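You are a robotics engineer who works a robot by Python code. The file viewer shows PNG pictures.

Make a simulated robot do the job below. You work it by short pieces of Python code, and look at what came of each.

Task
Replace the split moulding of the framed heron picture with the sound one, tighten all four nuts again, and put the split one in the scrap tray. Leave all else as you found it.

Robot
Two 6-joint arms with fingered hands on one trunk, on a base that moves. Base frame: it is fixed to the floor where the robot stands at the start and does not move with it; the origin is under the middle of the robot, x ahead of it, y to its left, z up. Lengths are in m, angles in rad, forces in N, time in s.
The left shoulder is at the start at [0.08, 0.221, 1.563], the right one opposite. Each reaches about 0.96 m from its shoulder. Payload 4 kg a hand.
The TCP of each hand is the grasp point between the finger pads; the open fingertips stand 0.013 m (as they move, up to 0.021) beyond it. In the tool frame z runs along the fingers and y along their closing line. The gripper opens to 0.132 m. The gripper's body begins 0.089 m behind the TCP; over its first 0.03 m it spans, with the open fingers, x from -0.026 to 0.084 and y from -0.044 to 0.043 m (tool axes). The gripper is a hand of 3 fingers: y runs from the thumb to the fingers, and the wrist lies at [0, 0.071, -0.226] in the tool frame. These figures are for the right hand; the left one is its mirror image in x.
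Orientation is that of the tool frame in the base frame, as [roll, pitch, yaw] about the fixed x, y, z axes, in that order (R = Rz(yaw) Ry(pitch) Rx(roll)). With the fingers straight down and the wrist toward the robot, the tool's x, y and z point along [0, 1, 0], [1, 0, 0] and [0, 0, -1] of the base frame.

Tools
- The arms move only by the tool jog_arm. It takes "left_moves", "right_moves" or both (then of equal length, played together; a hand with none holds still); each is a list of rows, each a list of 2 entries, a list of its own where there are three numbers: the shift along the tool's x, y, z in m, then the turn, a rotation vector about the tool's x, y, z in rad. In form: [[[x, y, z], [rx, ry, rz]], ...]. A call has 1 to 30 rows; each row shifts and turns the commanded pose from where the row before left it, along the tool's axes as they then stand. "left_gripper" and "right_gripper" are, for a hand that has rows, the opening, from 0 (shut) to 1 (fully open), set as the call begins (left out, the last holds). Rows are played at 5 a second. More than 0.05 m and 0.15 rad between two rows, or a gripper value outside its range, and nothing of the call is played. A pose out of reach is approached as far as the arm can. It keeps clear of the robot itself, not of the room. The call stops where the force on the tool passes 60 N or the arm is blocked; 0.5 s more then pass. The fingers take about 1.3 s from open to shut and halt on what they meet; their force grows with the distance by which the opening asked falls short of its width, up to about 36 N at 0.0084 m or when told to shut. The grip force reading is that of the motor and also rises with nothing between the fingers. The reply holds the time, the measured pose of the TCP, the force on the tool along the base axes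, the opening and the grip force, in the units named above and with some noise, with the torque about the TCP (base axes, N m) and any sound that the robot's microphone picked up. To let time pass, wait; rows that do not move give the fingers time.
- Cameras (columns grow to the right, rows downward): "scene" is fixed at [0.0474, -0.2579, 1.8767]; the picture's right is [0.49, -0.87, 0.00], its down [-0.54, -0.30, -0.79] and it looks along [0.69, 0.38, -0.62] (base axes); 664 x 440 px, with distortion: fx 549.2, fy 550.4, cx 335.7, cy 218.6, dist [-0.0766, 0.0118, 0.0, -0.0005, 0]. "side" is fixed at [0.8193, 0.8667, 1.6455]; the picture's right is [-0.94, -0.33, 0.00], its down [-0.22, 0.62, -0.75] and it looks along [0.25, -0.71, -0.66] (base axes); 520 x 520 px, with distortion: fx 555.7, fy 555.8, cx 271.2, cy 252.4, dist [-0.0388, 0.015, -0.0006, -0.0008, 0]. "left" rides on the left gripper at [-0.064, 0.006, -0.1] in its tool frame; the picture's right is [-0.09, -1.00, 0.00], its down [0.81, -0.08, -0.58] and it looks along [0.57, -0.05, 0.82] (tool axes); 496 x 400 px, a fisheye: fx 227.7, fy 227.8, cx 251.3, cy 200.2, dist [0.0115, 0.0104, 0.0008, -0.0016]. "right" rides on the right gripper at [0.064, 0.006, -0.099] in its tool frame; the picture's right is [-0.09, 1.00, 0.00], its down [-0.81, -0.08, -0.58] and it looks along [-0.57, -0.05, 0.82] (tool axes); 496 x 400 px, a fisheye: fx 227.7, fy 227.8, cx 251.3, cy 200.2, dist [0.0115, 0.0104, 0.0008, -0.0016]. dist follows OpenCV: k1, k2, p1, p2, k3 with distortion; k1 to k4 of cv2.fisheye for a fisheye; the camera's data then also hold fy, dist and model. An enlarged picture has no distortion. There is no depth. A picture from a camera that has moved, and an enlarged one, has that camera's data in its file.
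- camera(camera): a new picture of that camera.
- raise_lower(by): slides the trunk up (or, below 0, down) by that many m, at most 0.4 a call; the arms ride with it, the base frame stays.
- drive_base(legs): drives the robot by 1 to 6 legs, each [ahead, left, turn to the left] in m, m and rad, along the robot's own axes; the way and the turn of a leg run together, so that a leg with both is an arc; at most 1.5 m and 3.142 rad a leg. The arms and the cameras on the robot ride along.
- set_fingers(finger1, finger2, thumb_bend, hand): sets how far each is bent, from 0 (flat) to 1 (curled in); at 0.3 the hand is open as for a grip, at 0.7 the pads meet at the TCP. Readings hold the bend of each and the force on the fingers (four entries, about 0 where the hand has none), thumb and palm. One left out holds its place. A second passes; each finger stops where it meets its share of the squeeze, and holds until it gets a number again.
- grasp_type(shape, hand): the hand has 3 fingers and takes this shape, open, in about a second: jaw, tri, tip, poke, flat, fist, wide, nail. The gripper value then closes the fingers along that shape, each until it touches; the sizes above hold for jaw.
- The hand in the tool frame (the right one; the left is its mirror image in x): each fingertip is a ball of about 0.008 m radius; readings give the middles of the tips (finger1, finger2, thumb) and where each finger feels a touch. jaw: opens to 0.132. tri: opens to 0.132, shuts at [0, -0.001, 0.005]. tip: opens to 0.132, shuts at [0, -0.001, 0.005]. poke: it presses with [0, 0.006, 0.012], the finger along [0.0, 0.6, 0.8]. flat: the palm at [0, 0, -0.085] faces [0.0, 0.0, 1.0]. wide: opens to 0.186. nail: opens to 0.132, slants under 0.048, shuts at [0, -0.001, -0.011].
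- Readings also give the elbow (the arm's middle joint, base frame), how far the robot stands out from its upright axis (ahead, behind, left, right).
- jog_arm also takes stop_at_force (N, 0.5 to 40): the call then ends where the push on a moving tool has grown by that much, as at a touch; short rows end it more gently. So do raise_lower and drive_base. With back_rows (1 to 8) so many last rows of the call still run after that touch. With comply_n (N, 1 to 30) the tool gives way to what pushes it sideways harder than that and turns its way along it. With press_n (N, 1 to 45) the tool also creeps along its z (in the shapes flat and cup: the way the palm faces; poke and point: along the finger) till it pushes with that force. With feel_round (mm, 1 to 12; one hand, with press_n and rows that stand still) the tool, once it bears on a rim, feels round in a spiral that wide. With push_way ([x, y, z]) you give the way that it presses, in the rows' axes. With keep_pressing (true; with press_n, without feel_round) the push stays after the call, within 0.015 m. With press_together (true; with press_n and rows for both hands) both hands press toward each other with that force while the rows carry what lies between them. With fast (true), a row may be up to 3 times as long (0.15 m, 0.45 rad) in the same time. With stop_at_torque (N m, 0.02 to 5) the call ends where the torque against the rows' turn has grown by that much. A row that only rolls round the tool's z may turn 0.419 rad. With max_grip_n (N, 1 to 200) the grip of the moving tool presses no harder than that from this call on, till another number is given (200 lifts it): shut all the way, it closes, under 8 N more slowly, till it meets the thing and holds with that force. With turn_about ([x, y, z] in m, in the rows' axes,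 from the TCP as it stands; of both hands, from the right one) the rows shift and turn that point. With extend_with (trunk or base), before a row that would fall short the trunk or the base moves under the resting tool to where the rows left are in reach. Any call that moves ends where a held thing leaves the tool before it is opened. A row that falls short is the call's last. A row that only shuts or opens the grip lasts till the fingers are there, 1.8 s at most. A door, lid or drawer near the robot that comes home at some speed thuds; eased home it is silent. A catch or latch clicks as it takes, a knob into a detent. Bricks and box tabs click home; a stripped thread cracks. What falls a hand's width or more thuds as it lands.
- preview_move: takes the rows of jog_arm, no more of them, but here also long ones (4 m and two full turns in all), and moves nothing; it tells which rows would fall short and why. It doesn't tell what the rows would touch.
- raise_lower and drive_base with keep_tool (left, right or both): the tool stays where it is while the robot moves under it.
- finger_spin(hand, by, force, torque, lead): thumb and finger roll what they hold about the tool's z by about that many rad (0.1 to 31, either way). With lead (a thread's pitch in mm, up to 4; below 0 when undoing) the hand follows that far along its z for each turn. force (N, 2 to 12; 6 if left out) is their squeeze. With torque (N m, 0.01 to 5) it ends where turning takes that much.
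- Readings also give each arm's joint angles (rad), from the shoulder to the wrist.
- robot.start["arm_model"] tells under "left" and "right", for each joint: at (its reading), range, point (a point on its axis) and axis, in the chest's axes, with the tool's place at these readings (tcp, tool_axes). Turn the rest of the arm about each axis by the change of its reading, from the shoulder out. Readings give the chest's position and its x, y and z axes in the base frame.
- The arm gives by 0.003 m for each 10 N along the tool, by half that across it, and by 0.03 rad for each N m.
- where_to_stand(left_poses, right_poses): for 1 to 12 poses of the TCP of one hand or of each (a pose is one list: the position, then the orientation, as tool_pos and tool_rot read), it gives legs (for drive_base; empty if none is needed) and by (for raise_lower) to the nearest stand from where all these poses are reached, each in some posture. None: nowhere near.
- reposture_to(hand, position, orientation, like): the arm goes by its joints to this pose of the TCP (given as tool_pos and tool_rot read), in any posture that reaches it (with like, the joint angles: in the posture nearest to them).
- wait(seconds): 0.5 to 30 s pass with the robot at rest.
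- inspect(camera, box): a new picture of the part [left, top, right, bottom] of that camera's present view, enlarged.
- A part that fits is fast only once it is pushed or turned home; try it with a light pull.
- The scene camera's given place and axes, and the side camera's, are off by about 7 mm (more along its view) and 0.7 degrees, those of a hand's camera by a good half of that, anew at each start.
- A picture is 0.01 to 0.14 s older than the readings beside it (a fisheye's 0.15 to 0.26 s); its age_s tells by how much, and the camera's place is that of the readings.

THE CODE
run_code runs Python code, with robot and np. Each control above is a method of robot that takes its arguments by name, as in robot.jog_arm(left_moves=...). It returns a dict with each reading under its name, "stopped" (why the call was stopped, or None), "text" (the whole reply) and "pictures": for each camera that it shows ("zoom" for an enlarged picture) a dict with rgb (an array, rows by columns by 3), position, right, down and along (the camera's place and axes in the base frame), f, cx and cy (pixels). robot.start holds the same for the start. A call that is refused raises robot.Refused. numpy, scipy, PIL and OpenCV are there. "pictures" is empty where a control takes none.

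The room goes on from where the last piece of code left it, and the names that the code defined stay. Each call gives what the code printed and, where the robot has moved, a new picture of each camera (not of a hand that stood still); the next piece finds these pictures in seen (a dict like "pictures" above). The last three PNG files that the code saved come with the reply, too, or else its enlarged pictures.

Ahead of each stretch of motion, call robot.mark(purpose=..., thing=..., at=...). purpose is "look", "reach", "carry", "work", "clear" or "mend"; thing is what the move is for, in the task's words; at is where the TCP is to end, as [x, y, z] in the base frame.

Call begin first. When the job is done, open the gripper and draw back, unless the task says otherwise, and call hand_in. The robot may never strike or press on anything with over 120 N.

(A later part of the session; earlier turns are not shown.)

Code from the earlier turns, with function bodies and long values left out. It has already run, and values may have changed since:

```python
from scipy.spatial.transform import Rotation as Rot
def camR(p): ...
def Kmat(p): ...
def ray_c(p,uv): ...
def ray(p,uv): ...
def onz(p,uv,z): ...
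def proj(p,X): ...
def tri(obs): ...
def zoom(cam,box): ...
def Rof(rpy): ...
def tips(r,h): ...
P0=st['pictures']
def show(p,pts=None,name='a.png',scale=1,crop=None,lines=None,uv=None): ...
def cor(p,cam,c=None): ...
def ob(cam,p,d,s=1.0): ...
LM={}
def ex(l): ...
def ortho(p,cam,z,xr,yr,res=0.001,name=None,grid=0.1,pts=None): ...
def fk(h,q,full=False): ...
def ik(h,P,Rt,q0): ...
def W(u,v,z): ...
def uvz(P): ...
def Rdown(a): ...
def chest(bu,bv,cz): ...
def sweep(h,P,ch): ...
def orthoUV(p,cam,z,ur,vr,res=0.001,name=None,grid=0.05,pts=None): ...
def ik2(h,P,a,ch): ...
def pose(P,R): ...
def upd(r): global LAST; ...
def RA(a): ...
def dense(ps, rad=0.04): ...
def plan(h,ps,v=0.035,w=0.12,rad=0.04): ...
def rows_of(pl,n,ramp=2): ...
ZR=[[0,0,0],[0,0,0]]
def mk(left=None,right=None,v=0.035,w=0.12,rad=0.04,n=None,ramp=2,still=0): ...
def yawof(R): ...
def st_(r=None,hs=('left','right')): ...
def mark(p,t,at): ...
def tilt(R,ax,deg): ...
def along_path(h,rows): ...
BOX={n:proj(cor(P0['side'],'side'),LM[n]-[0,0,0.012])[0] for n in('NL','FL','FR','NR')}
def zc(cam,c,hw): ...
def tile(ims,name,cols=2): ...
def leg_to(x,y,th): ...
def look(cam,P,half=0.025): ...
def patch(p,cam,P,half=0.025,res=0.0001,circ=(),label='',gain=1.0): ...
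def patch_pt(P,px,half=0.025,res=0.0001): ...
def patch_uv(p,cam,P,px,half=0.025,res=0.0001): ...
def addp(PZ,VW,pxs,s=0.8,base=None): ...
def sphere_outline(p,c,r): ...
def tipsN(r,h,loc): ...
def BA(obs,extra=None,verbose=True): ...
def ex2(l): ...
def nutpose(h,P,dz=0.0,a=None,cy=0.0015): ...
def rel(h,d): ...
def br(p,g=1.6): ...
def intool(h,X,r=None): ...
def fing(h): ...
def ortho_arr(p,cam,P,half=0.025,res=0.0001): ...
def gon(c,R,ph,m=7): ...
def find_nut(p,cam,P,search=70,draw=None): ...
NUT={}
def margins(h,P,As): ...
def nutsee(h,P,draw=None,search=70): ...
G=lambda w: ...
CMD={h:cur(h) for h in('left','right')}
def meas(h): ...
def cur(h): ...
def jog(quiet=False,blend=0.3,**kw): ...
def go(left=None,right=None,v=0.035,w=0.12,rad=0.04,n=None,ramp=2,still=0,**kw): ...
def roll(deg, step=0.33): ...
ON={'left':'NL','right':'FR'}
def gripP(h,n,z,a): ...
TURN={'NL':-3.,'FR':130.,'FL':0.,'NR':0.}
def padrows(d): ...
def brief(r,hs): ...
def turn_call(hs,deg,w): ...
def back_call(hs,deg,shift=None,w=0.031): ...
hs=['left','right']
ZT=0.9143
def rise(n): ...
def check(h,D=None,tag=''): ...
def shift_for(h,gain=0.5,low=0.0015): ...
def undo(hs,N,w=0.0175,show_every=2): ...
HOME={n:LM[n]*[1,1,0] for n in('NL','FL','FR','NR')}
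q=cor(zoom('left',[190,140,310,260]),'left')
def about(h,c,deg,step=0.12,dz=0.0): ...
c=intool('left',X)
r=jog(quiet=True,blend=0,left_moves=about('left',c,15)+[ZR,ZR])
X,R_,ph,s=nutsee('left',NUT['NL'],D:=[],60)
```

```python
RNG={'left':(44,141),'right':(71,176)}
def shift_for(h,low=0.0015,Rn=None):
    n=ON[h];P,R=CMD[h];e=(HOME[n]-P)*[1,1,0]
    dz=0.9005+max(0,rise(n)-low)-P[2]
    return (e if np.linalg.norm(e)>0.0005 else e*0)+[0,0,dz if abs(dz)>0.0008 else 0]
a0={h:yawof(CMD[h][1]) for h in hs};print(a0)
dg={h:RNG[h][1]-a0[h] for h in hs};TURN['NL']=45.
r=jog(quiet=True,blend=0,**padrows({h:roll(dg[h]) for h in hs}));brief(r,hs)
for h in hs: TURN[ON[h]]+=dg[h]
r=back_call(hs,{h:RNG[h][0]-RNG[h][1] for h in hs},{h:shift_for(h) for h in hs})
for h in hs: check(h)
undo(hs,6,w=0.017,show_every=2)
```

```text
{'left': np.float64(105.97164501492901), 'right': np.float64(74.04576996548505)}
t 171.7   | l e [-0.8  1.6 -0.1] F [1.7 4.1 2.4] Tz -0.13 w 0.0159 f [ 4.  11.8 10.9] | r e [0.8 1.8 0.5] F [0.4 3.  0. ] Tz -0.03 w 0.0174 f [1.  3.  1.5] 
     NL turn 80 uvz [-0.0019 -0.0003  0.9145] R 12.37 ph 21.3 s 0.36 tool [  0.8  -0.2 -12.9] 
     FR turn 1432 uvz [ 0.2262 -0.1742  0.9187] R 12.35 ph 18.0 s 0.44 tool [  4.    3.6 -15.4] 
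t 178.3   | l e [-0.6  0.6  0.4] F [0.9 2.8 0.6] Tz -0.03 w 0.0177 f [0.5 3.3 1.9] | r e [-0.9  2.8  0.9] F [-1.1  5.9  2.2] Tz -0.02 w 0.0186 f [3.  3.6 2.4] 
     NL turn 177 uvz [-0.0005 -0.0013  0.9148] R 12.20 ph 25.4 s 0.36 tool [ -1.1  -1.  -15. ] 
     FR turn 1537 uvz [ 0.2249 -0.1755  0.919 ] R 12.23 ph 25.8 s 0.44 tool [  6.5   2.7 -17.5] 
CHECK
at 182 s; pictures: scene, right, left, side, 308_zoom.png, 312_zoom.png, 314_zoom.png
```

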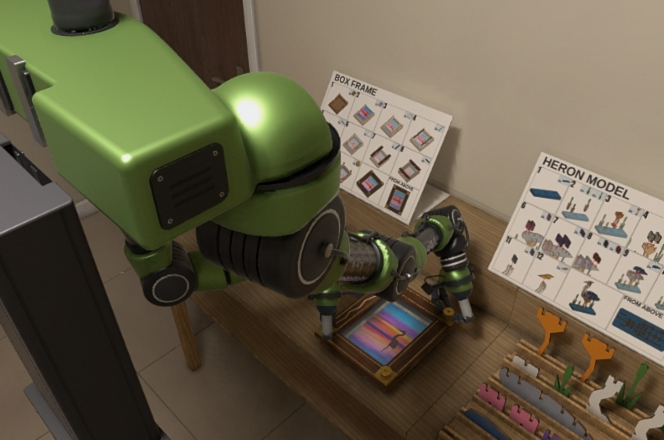

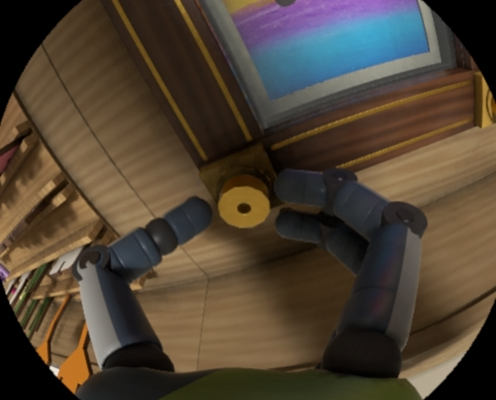

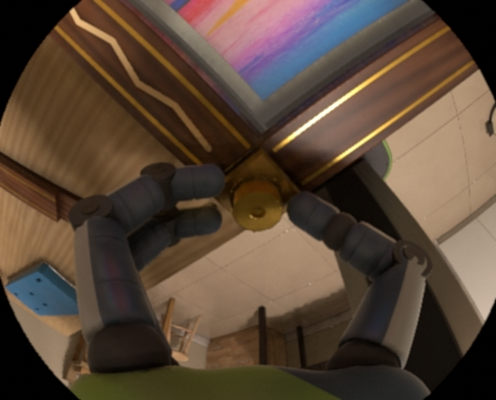

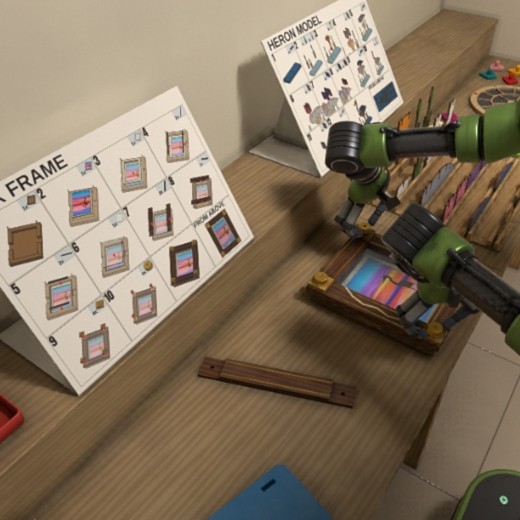

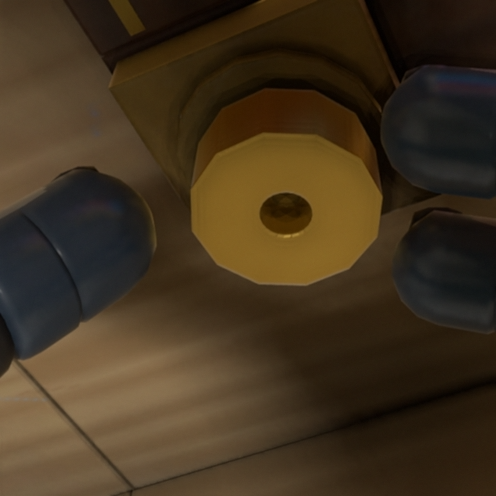

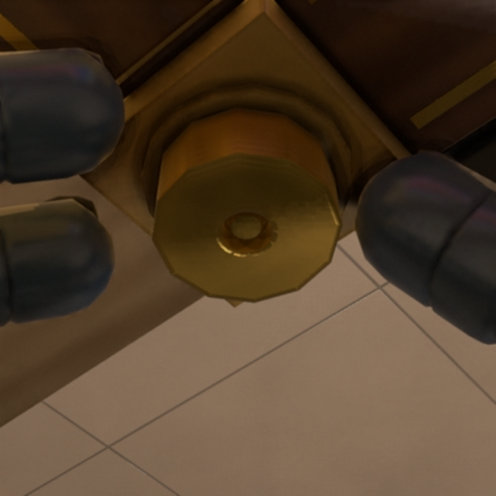

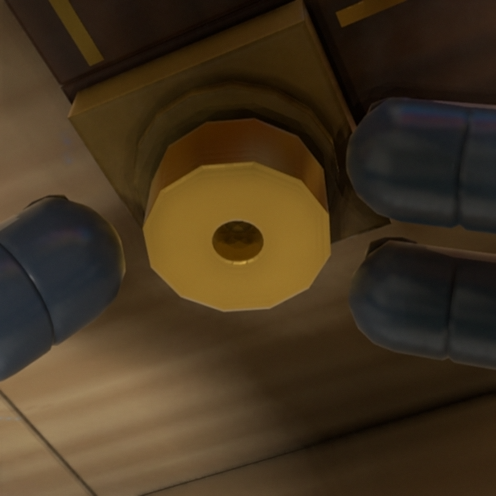

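```python
upd(robot.wait(seconds=0.5));st_()
D=[]
for cam,n in(('side','FL'),('side','NR'),('scene','NR'),('side','NL')):
    p=look(cam,LM[n]);X,R_,ph,s=find_nut(p,cam,LM[n],90,D);print(cam,n,uvz(X),R_,ph,s)
for h in hs: check(h,D)
for h in hs: print(h,uvz(CMD[h][0]))
tile(D,'a.png',3)
```

```text
t 183.0 stopped None
  left uvz [-0.001   0.001   0.9018] a 43.84 tilt [0.0011 0.0011] F [0.5, 0.3, -0.5] T [0.02, 0.01, 0.01] w 0.0308 g 0.1
  right uvz [ 0.2299 -0.1803  0.9017] a 71.29 tilt [-0.0012 -0.0066] F [-0.3, -0.8, -0.8] T [-0.02, 0.0, 0.0] w 0.0304 g 0.1
side FL [0.2255 0.0005 0.9142] 0.012610882196767629 29.237939939991698 0.3679342959894099
side NR [ 0.0074 -0.1714  0.9143] 0.012309854199936562 0.3390894855557564 0.1525046041616023
scene NR [-0.0043 -0.1778  0.9143] 0.012695964637534831 29.97539415176852 0.3789122867010598
side NL [-0.0042  0.001   0.9142] 0.012518002576438158 25.4432418101727 0.39190761493928844
     NL turn 177 uvz [-0.003  -0.0003  0.9148] R 12.38 ph 25.2 s 0.35 tool [  0.4  -2.4 -13. ] 
     FR turn 1537 uvz [ 0.2243 -0.1755  0.919 ] R 12.27 ph 25.6 s 0.44 tool [  6.7   2.6 -17.3] 
left [-0.0004  0.001   0.9003]
right [ 0.2284 -0.1798  0.9034]
at 183 s; pictures: scene, side, a.png
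```

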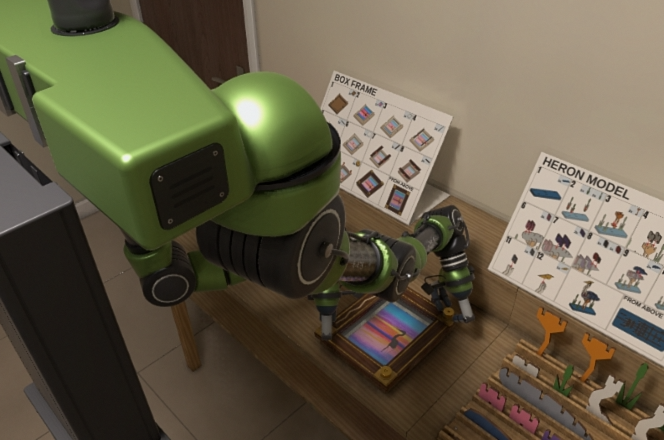

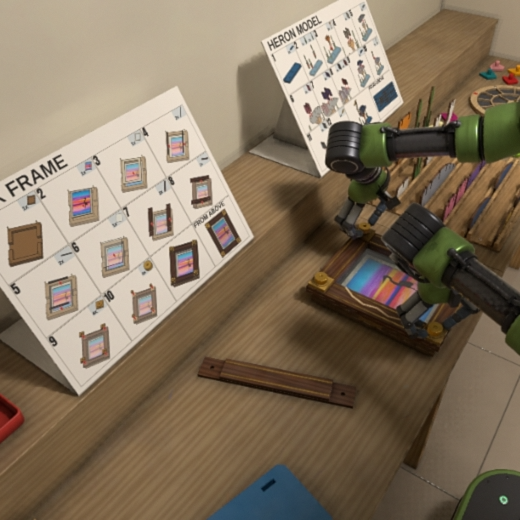

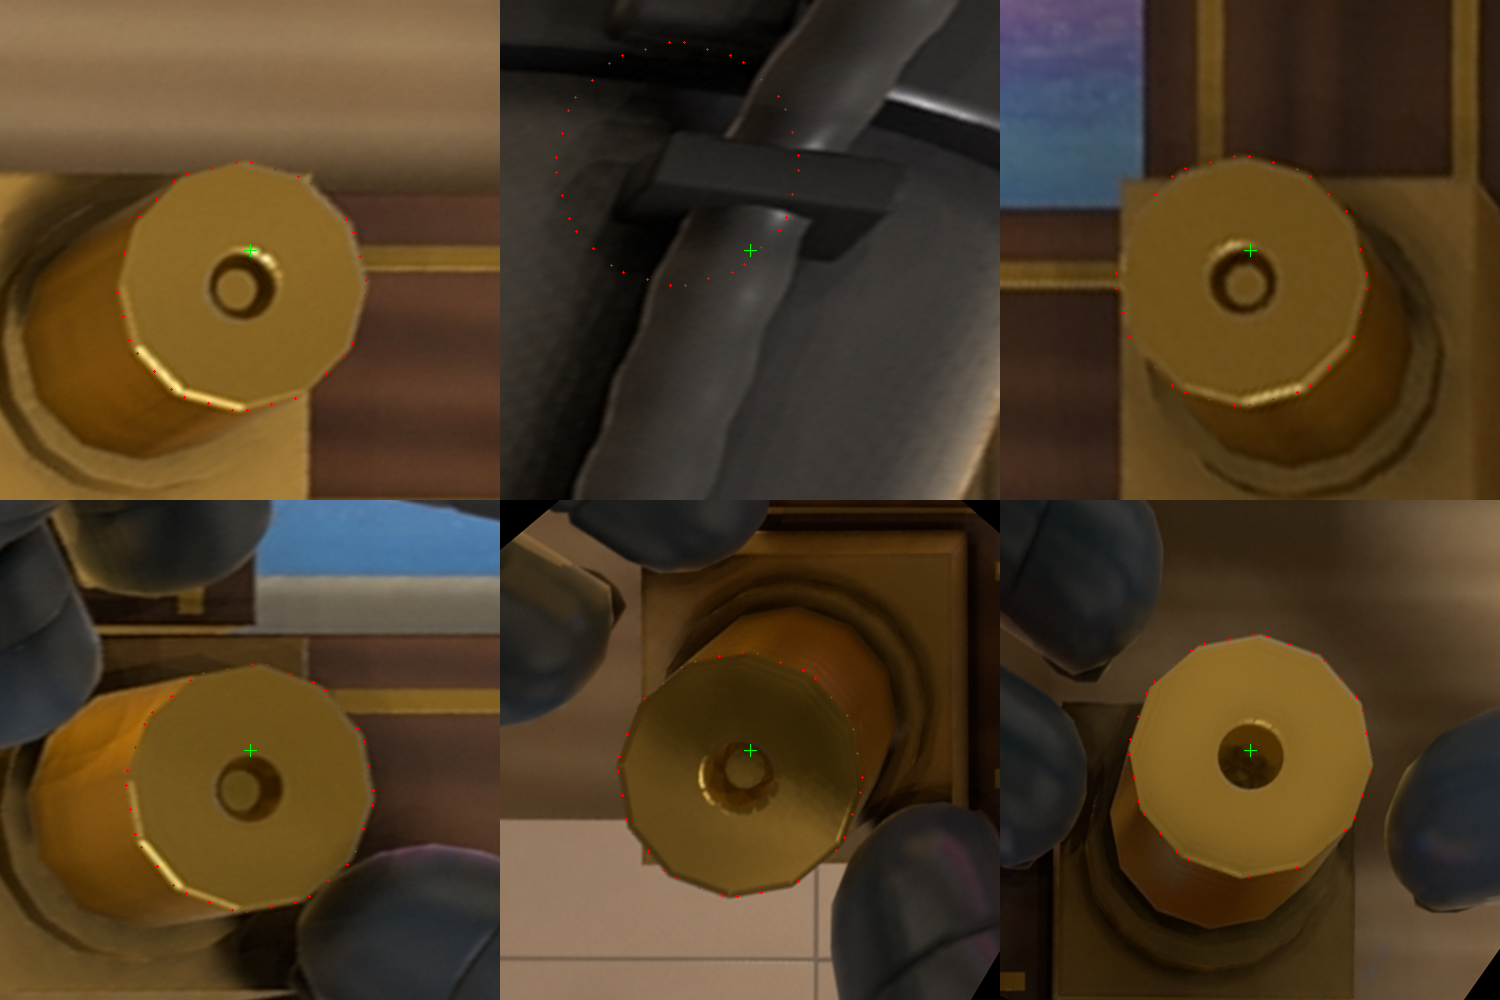

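```python
PITCH=0.00072
ANCH={'FR':W(0.2255,-0.1775,0),'NL':W(-0.0032,0.0002,0)}
def shift_for(h,low=0.0015):
    n=ON[h];P,R=CMD[h];e=(ANCH[n]-P)*[1,1,0]
    dz=0.9005+max(0,rise(n)-low)-P[2]
    return (e if np.linalg.norm(e)>0.0005 else e*0)+[0,0,dz if abs(dz)>0.0008 else 0]
def undo(hs,N,w=0.0172,show_every=4,lim=0.0065):
    D=[]
    for k in range(N):
        sh={h:shift_for(h) for h in hs}
        dg={h:RNG[h][1]-RNG[h][0] for h in hs}
        r=turn_call(hs,dg,w)
        if r['stopped'] or max(np.linalg.norm(meas(h)[0]-CMD[h][0]) for h in hs)>0.007: print('ABORT');break
        r=back_call(hs,{h:-dg[h] for h in hs},sh)
        ok=True;d=[]
        for h in hs:
            X,R_,ph,s=check(h,d);ok&=s>0.25 and np.linalg.norm(intool(h,X)[:2])<lim
        if (N-1-k)%show_every==0 or not ok: D+=d
        if not ok: print('CHECK');break
    if D: tile(D[-6:],'a.png',len(hs) if len(hs)>1 else 3)
mark('work','nuts',ANCH['FR']+[0,0,0.902])
r=go(left=[(CMD['left'][0]+shift_for('left'),CMD['left'][1])],right=[(CMD['right'][0]+shift_for('right'),CMD['right'][1])],n=1,blend=0)
undo(hs,9)
```

```text
track err mm [-0.6 -0.7  1.2] rot [-0.001 -0.001  0.003]
   track err mm [-0.6  0.8  0.5] rot [ 0.007 -0.    -0.005]
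t 183.6 stopped None
  left uvz [-0.0038 -0.0005  0.9015] a 43.84 tilt [0.0011 0.0011] F [0.4, 0.5, -0.3] T [0.01, 0.0, -0.02] w 0.0308 g 0.1
  right uvz [ 0.2249 -0.1767  0.9026] a 71.29 tilt [-0.0012 -0.0066] F [0.6, 1.0, -0.6] T [-0.01, -0.01, -0.01] w 0.0304 g 0.0
t 186.6   | l e [0.5 0.4 1.1] F [2.6 4.5 0.2] Tz -0.02 w 0.0181 f [2.6 2.3 2. ] | r e [1.9 0.1 1.1] F [ 1.  -1.1  0.4] Tz -0.01 w 0.0188 f [3.  1.8 5.9] 
     NL turn 274 uvz [-0.0029  0.001   0.9148] R 12.48 ph 24.7 s 0.37 tool [  0.5   1.9 -12.8] 
     FR turn 1642 uvz [ 0.226  -0.1767  0.9176] R 12.58 ph 7.2 s 0.48 tool [  0.5   2.  -16.4] 
t 193.0   | l e [1.  0.2 0.7] F [3.6 4.5 2.2] Tz -0.02 w 0.0187 f [4.7 2.7 3. ] | r e [1.  1.1 1.1] F [ 3.2 -0.1  0.1] Tz 0.02 w 0.0183 f [1.1 0.9 4.2] 
     NL turn 371 uvz [-0.003   0.0008  0.915 ] R 12.43 ph 21.9 s 0.37 tool [ -0.8   2.9 -14.4] 
     FR turn 1747 uvz [ 0.2269 -0.1776  0.9178] R 12.60 ph 25.0 s 0.46 tool [ -1.7   0.9 -14.7] 
t 199.7   | l e [-0.4 -0.2 -0.2] F [ 0.4  0.7 -0.3] Tz -0.04 w 0.0175 f [3.2 1.1 1.8] | r e [ 2.4  0.3 -0.5] F [ 2.1 -1.7  1.1] Tz -0.01 w 0.0175 f [1.  1.8 4.8] 
     NL turn 468 uvz [-0.0027  0.0001  0.9152] R 12.43 ph 15.4 s 0.38 tool [  0.4   2.4 -13.8] 
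     FR turn 1852 uvz [ 0.2256 -0.1771  0.918 ] R 12.55 ph 7.5 s 0.48 tool [  1.1  -0.3 -15.8] 
t 205.8   | l e [-0.1  0.6  1.6] F [3.  2.5 0.9] Tz -0.03 w 0.0178 f [5.5 1.4 3.8] | r e [ 2.4 -0.4  1.1] F [ 1.4 -1.9 -0.6] Tz -0.02 w 0.0181 f [2.6 2.4 5.8] 
     NL turn 565 uvz [-0.0035  0.0003  0.9154] R 12.55 ph 14.3 s 0.38 tool [  0.9   0.4 -14.1] 
     FR turn 1957 uvz [ 0.2269 -0.1764  0.9182] R 12.58 ph 14.7 s 0.47 tool [ -0.5   2.1 -16.2] 
t 212.7   | l e [0.7 0.5 1. ] F [3.5 6.3 2.2] Tz -0.03 w 0.0172 f [3.3 2.9 1.8] | r e [2.6 0.8 1.1] F [ 2.7 -1.1 -0.1] Tz -0.01 w 0.0191 f [2.1 3.  7.1] 
     NL turn 662 uvz [-0.0047 -0.0008  0.9156] R 12.44 ph 19.6 s 0.38 tool [  0.5  -2.7 -15.2] 
     FR turn 2062 uvz [ 0.226  -0.1764  0.9184] R 12.43 ph 30.0 s 0.46 tool [  1.6  -0.3 -14.7] 
t 219.8   | l e [-0.6  0.4  1.6] F [-0.5  3.8  1.6] Tz -0.03 w 0.0193 f [5.5 3.7 4.2] | r e [ 2.3 -0.3 -0.1] F [3.3 0.3 0.4] Tz -0.02 w 0.0185 f [2.  1.2 5.5] 
     NL turn 759 uvz [-0.0048  0.0001  0.9158] R 12.46 ph 16.7 s 0.39 tool [ -0.2  -0.8 -14.6] 
     FR turn 2167 uvz [ 0.2272 -0.1771  0.9186] R 12.78 ph 14.9 s 0.46 tool [ -0.7   0.8 -15. ] 
t 226.2   | l e [0.  0.3 1.2] F [2.5 4.1 0.9] Tz -0.03 w 0.0179 f [4.8 1.6 1.6] | r e [1.6 1.  0.3] F [ 1.9 -1.8  0.7] Tz 0.05 w 0.0182 f [2.2 2.  4.8] 
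     NL turn 856 uvz [-0.0042  0.0001  0.916 ] R 12.43 ph 17.4 s 0.39 tool [  1.3   2.  -15. ] 
     FR turn 2272 uvz [ 0.2257 -0.1758  0.9188] R 12.48 ph 23.9 s 0.46 tool [ -1.3   1.8 -14.6] 
t 232.6   | l e [ 0.2 -1.1  1.4] F [ 0.8  1.3 -0.3] Tz 0.02 w 0.0177 f [3.7 1.2 4. ] | r e [ 1.5 -0.1  0.8] F [ 4.  -0.6  0.2] Tz 0.02 w 0.0188 f [1.6 1.2 5.4] 
     NL turn 953 uvz [-0.0031  0.0005  0.9162] R 12.49 ph 7.3 s 0.39 tool [ -0.5   2.  -14.3] 
     FR turn 2377 uvz [ 0.226  -0.1753  0.9191] R 12.45 ph 1.8 s 0.46 tool [  0.7   2.  -15.2] 
t 238.4   | l e [ 1.8 -0.1  2. ] F [3.3 5.1 1.3] Tz -0.03 w 0.0174 f [4.9 2.5 1.9] | r e [ 2.6 -0.   1.9] F [ 3.  -0.6 -0.4] Tz 0.00 w 0.0192 f [1.3 2.  5.2] 
     NL turn 1050 uvz [-0.0022  0.0003  0.9164] R 12.52 ph 10.8 s 0.39 tool [  0.9   2.6 -15.4] 
     FR turn 2482 uvz [ 0.2255 -0.1753  0.9193] R 12.32 ph 15.0 s 0.46 tool [ -0.4   1.8 -14.8]
at 242 s; pictures: scene, right, left, side, a.png
```

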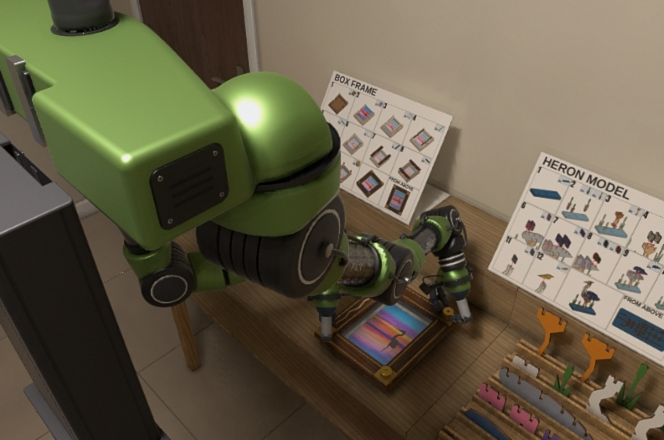

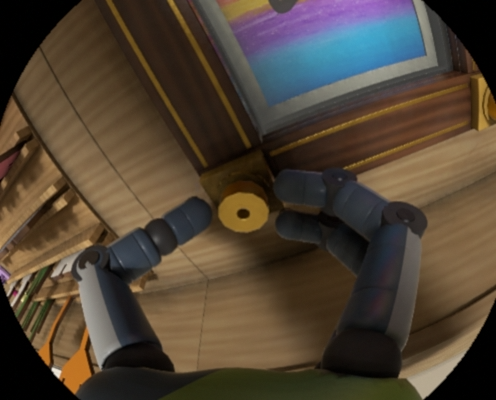

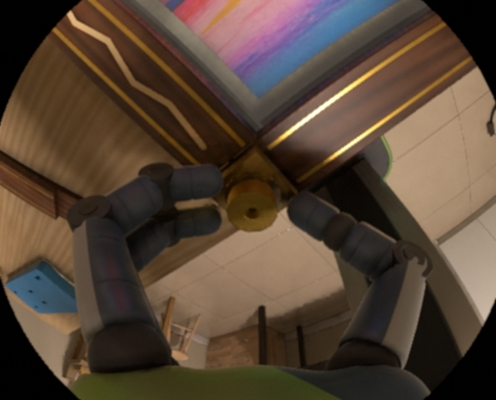

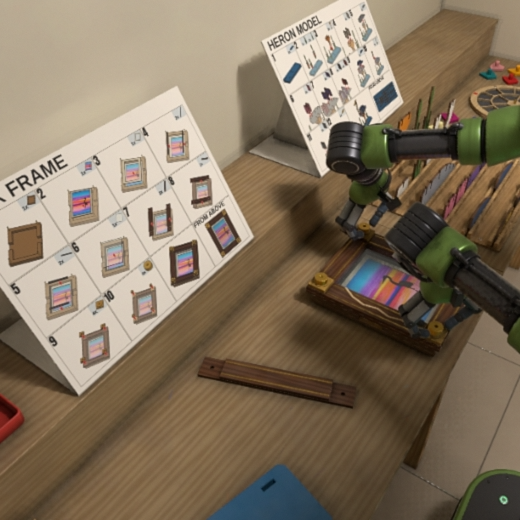

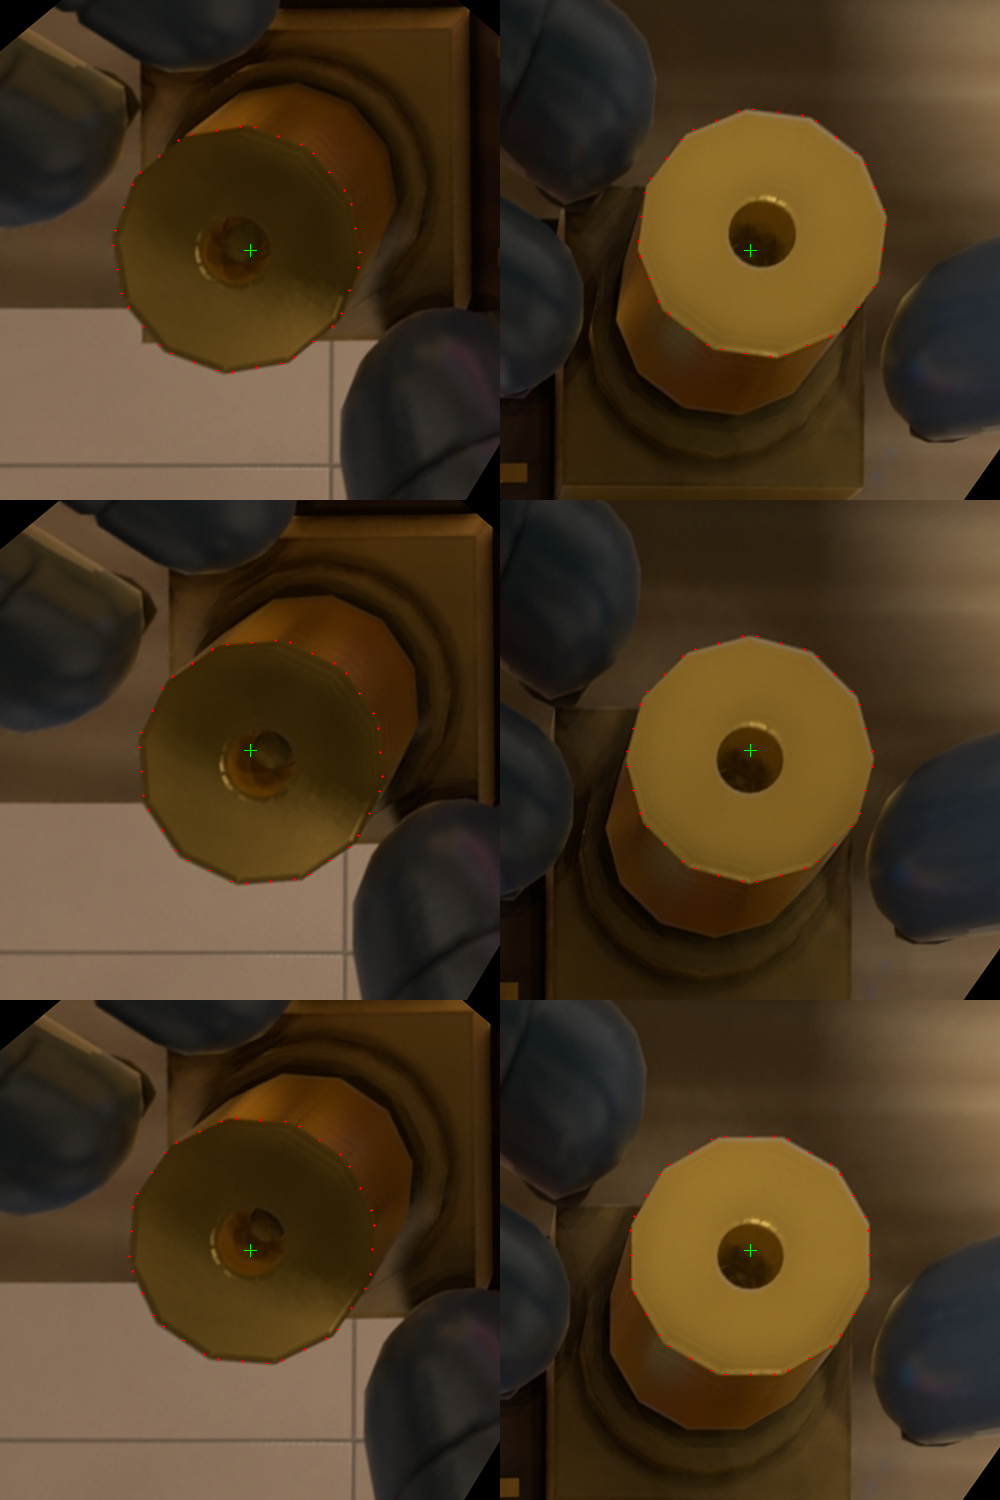

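```python
r=turn_call(hs,{'left':97,'right':49},0.0172)
mark('carry','nuts',CMD['right'][0]+[0,0,0.02])
r=jog(right_moves=[[[0,0,-0.002],[0,0,0]]]*3+[ZR,ZR],stop_at_force=3.5,blend=0);fing('right')
D=[show(br(zoom('right',[190,140,310,260]),1.4),None,None),show(br(zc('side',BOX['FR'],30)),None,None),show(br(zc('scene',proj(cor(P0['scene'],'scene'),LM['FR'])[0],30)),None,None)]
tile(D,'a.png')
```

```text
t 245.3   | l e [0.6 1.5 2.1] F [3.3 5.5 1.6] Tz -0.08 w 0.0176 f [6.1 2.2 2.1] | r e [1.  0.5 0.3] F [ 0.2 -4.2  1.4] Tz 0.01 w 0.0173 f [0.6 0.7 5. ] 
   track err mm [-0.4  0.4  0.4] rot [ 0.     0.008 -0.005]
t 246.9 stopped None
  right uvz [ 0.2251 -0.1771  0.9102] a 120.29 tilt [-0.0057 -0.004 ] F [0.3, -1.8, -0.2] T [-0.03, -0.05, 0.01] w 0.0169 g 1.3
right {'mean force': [0.32, -1.17, -0.33], 'bend': [0.71, 0.71, 0.5], 'finger forces': [0.8, 0.7, 0.0, 0.1, 2.3, 0.0], 'fingertips': [[0.0122, 0.0153, -0.0104], [-0.0117, 0.0158, -0.0108], [0.0004, -0.0185, -0.0118]], 'touch': [[0.0074, 0.0107, -0.0089], [-0.0074, 0.0108, -0.0096], [0.0002, -0.0098, -0.011]]}
at 247 s; pictures: scene, right, left, side, a.png
```

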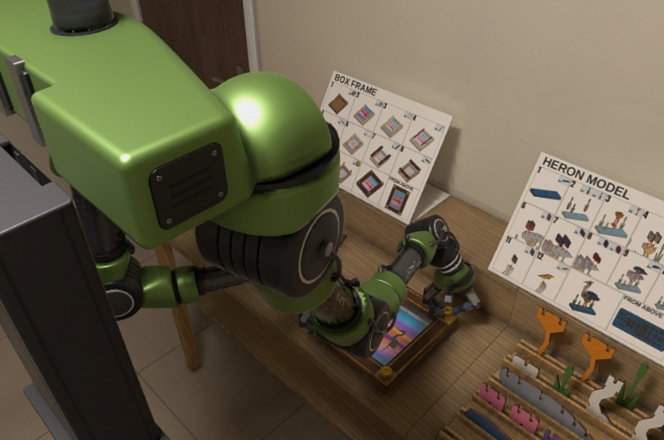

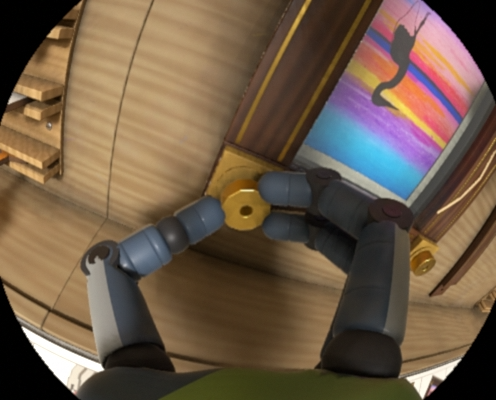

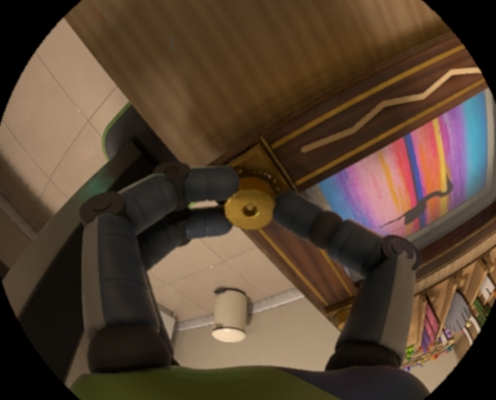

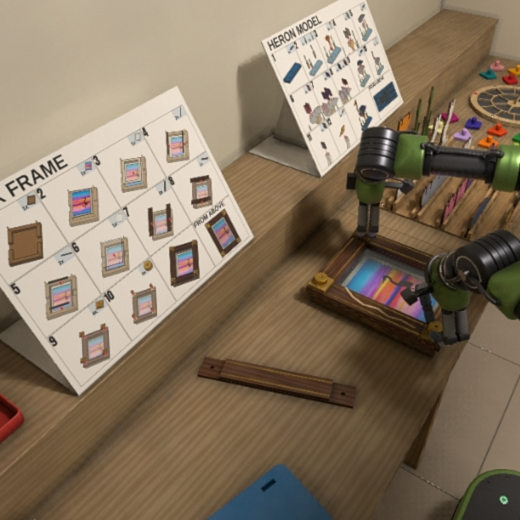

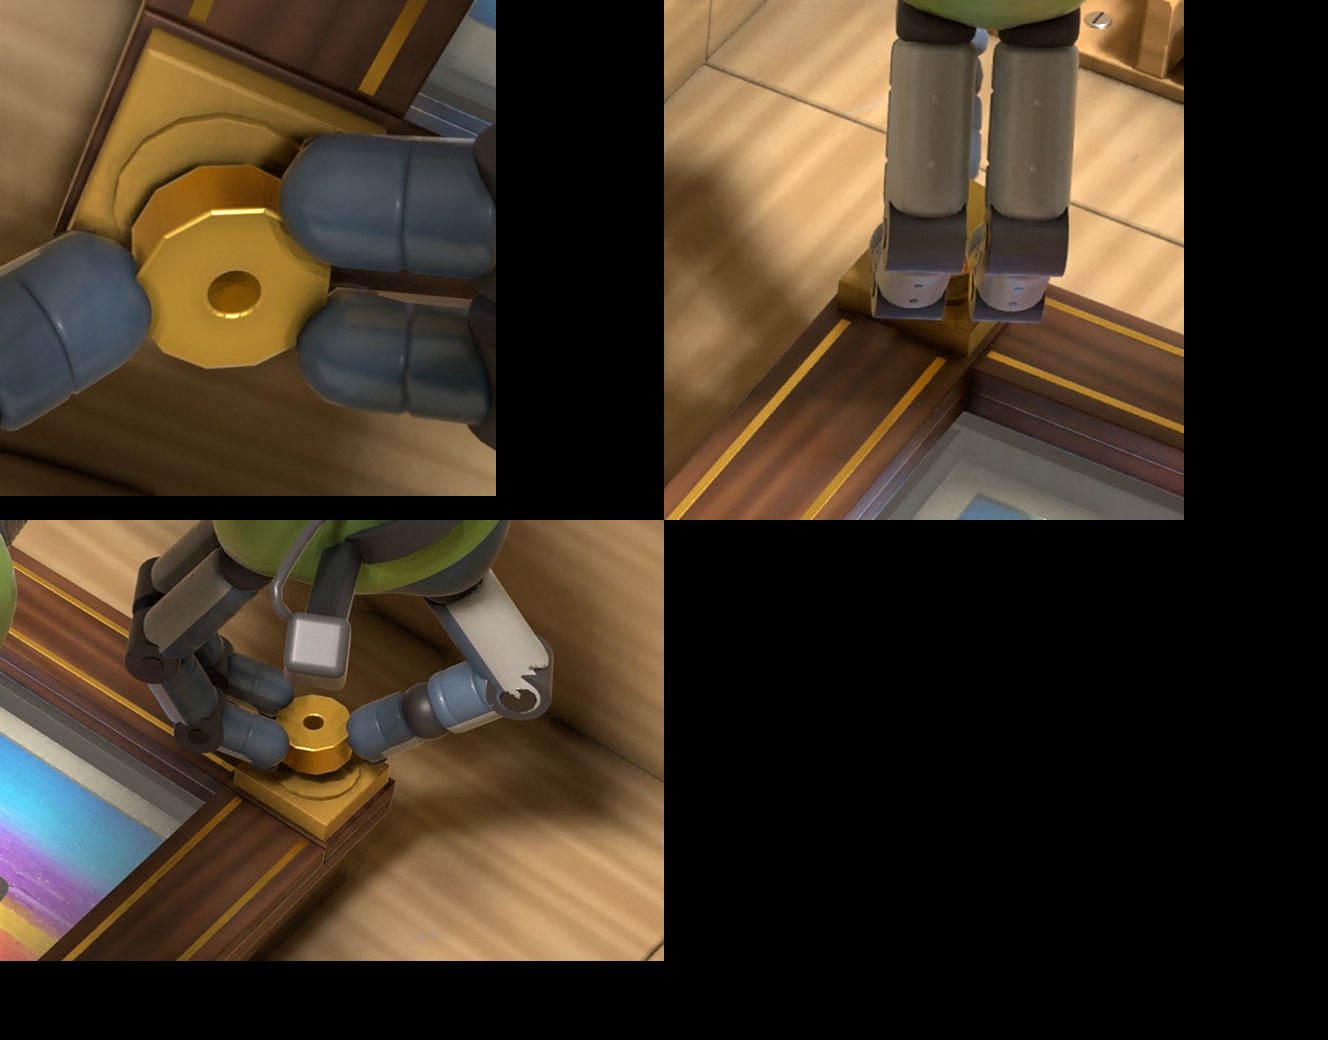

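```python
PARK={'FR':W(0.07,-0.255,0),'NR':W(0.0,-0.255,0)}
print(margins('right',PARK['FR']+[0,0,0.85],[150,165,175]),margins('right',PARK['NR']+[0,0,0.85],[150,165,175]))
def carry_nut(h,n,a,zc_=0.93,w=0.0158,**kw):
    P0_,R0_=CMD[h];T=PARK[n]
    mark('carry','nuts',T+[0,0,0.85])
    r=jog(quiet=True,**{h+'_moves':[[[0,0,-0.005],[0,0,0]]]*2,h+'_gripper':G(w)},blend=0)
    P0_,R0_=CMD[h];a0=yawof(R0_)
    ps=[(P0_*[1,1,0]+[0,0,zc_],R0_),(T+[0,0,zc_],RA(a)),(T+[0,0,0.858],RA(a))]
    return go(**{h:ps},v=0.03,w=0.13,rad=0.03,still=1)
r=carry_nut('right','FR',165);fing('right')
D=[show(br(zoom('right',[150,100,350,300]),1.4),None,None),show(br(zc('scene',proj(cor(P0['scene'],'scene'),PARK['FR']+[0,0,0.87])[0],40)),None,None)]
tile(D,'a.png')
```

```text
{150: 0.65, 165: 0.27, 175: -0.02} {150: 0.69, 165: 0.3, 175: -0.01}
   track err mm [-0.1 -2.1  1.6] rot [-0.007  0.004 -0.001]
t 250.6 stopped None
  right uvz [ 0.0699 -0.2571  0.8596] a 165.03 tilt [-0.0074 -0.0022] F [0.7, 0.8, 0.2] T [0.02, 0.0, 0.01] w 0.0158 g 0.1
right {'bend': [0.71, 0.71, 0.51], 'finger forces': [0.1, 0.1, 0.0, 0.1, 0.0, 0.0], 'fingertips': [[0.0122, 0.0153, -0.0104], [-0.0117, 0.0158, -0.0108], [-0.0005, -0.017, -0.0118]]}
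at 251 s; pictures: scene, right, side, a.png
```

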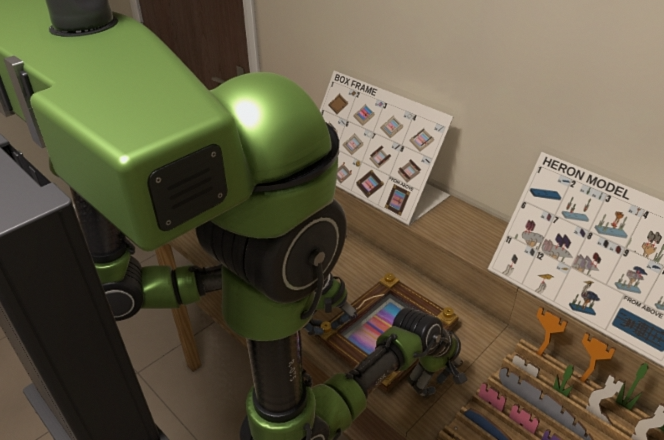

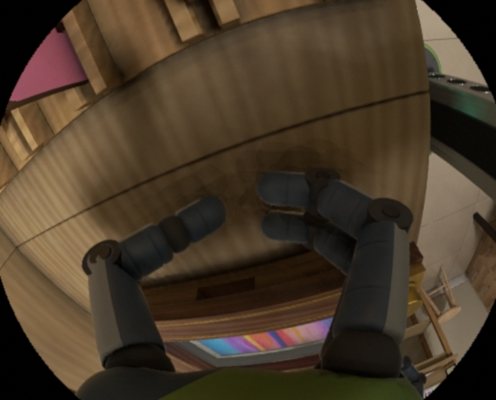

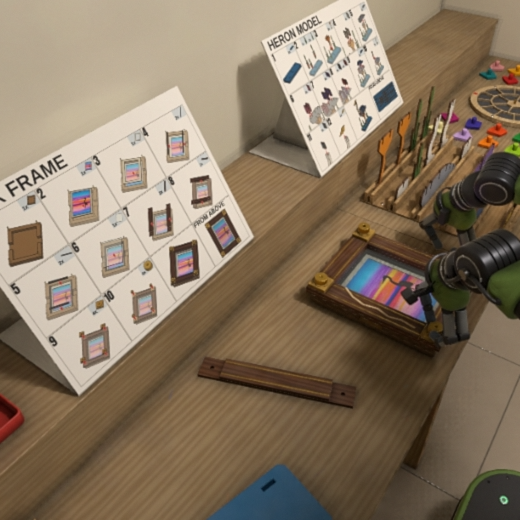

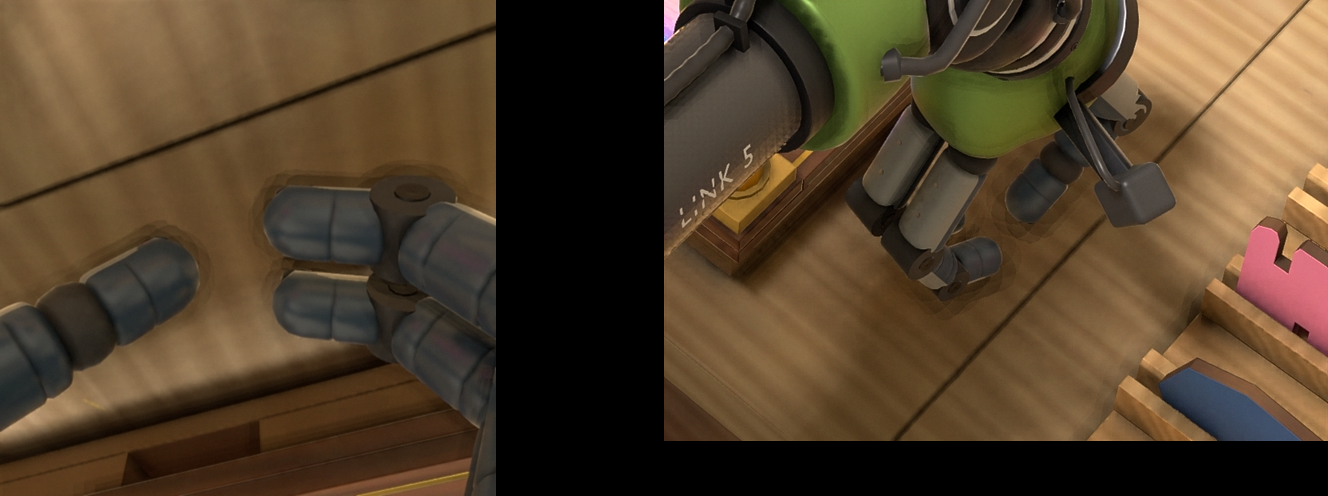

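```python
D=[];ob_=[]
P=W(0.2252,-0.1785,0.9175)
for cam in('side','scene'):
    p=look(cam,P);X,R_,ph,s=find_nut(p,cam,P,90,D);print(cam,uvz(X),R_,ph,s);ob_.append((cor(p,cam),proj(cor(p,cam),X)[0]))
X,e=tri(ob_);print(uvz(X),e)
D.append(show(br(zc('side',BOX['FR'],30),1.2),None,None));D.append(show(br(zc('side',BOX['FL'],30),1.2),None,None))
tile(D,'a.png')
```

```text
side [ 0.2255 -0.1778  0.9175] 0.012403522631606361 9.457123792093384 0.32329990062711494
scene [ 0.2257 -0.1774  0.9175] 0.012504916760673196 8.904460582732865 0.33031278994986524
[ 0.2254 -0.1776  0.9177] [7.437907898751908e-05, 7.437907898733544e-05]
at 251 s; pictures: a.png
```

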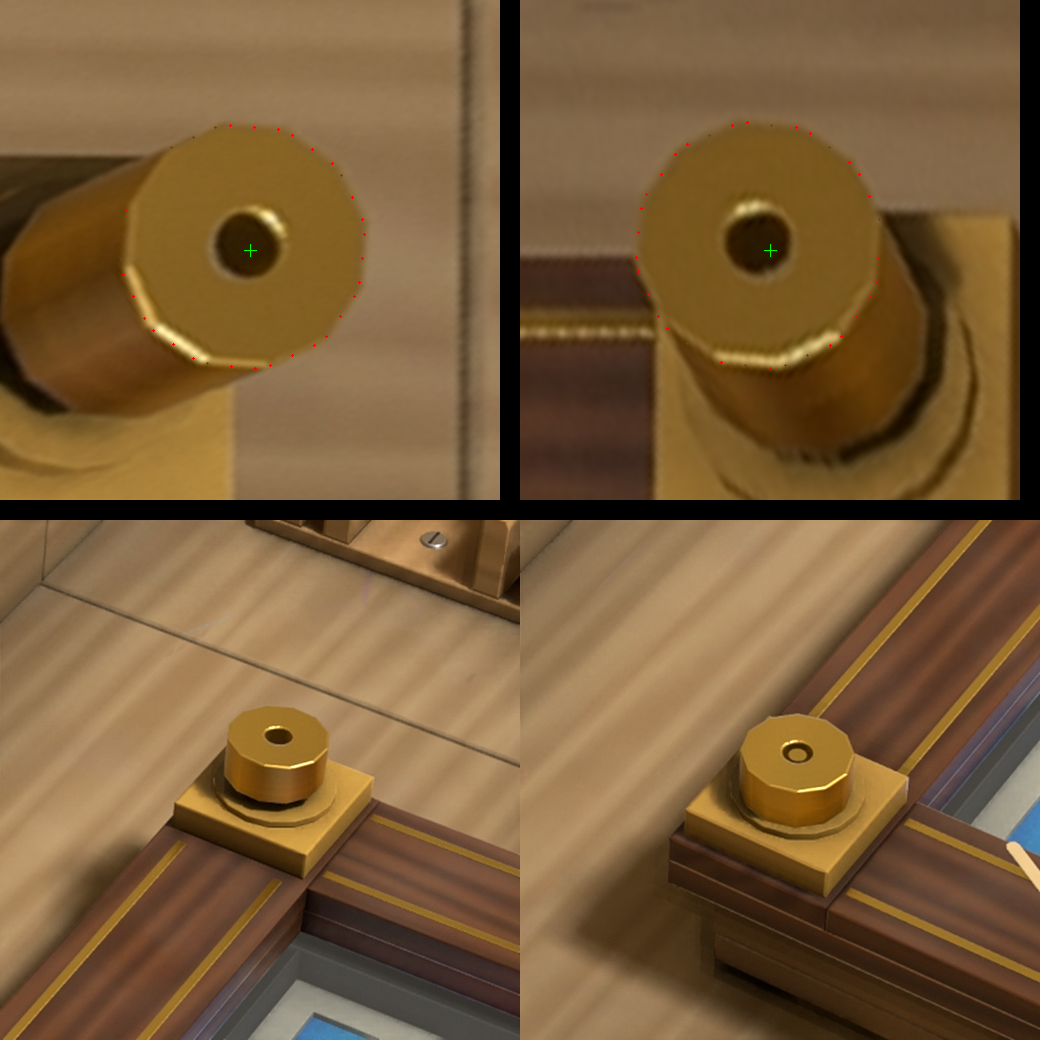

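```python
NUT['FR']=X;ON['right']='NR';NUT['NR']=W(-0.0043,-0.1775,ZT);ANCH['NR']=NUT['NR']*[1,1,0];RNG['right']=(87,181)
mark('reach','nuts',ANCH['NR']+[0,0,0.9003])
P,R=CMD['right']
Pl,Rl=CMD['left']
r=go(left=[(Pl,Rl),(Pl+shift_for('left'),RA(95)),(Pl+shift_for('left'),RA(44))],right=[(P*[1,1,0]+[0,0,0.925],RA(155)),(ANCH['NR']+[0,0,0.93],RA(100)),(ANCH['NR']+[0,0,0.912],RA(87))],v=0.025,w=0.14,rad=0.025,still=2,left_gripper=G(0.031),right_gripper=G(0.032),blend=0)
D=[];check('left',D);check('right',D);tile(D,'a.png')
```

```text
track err mm [-0.8 -0.8  1. ] rot [-0.004 -0.004 -0.   ]
   track err mm [ 0.5 -1.2 -0.7] rot [-0.    -0.005 -0.005]
t 254.1 stopped None
  left uvz [-0.004  -0.0006  0.9023] a 44.02 tilt [ 0.0054 -0.0004] F [0.7, -0.2, 0.0] T [0.01, 0.0, 0.03] w 0.0315 g 0.1
  right uvz [-0.0038 -0.1787  0.9113] a 87.27 tilt [0.005  0.0002] F [-0.2, -0.8, -0.2] T [-0.01, 0.01, -0.03] w 0.0315 g 0.0
     NL turn 1147 uvz [-0.004   0.0011  0.9166] R 12.55 ph 14.0 s 0.39 tool [  1.2   1.2 -14.3] 
     NR turn 0 uvz [-0.0044 -0.1775  0.9143] R 12.49 ph 0.2 s 0.46 tool [ 0.6  1.1 -3. ]
at 254 s; pictures: scene, right, left, side, a.png
```

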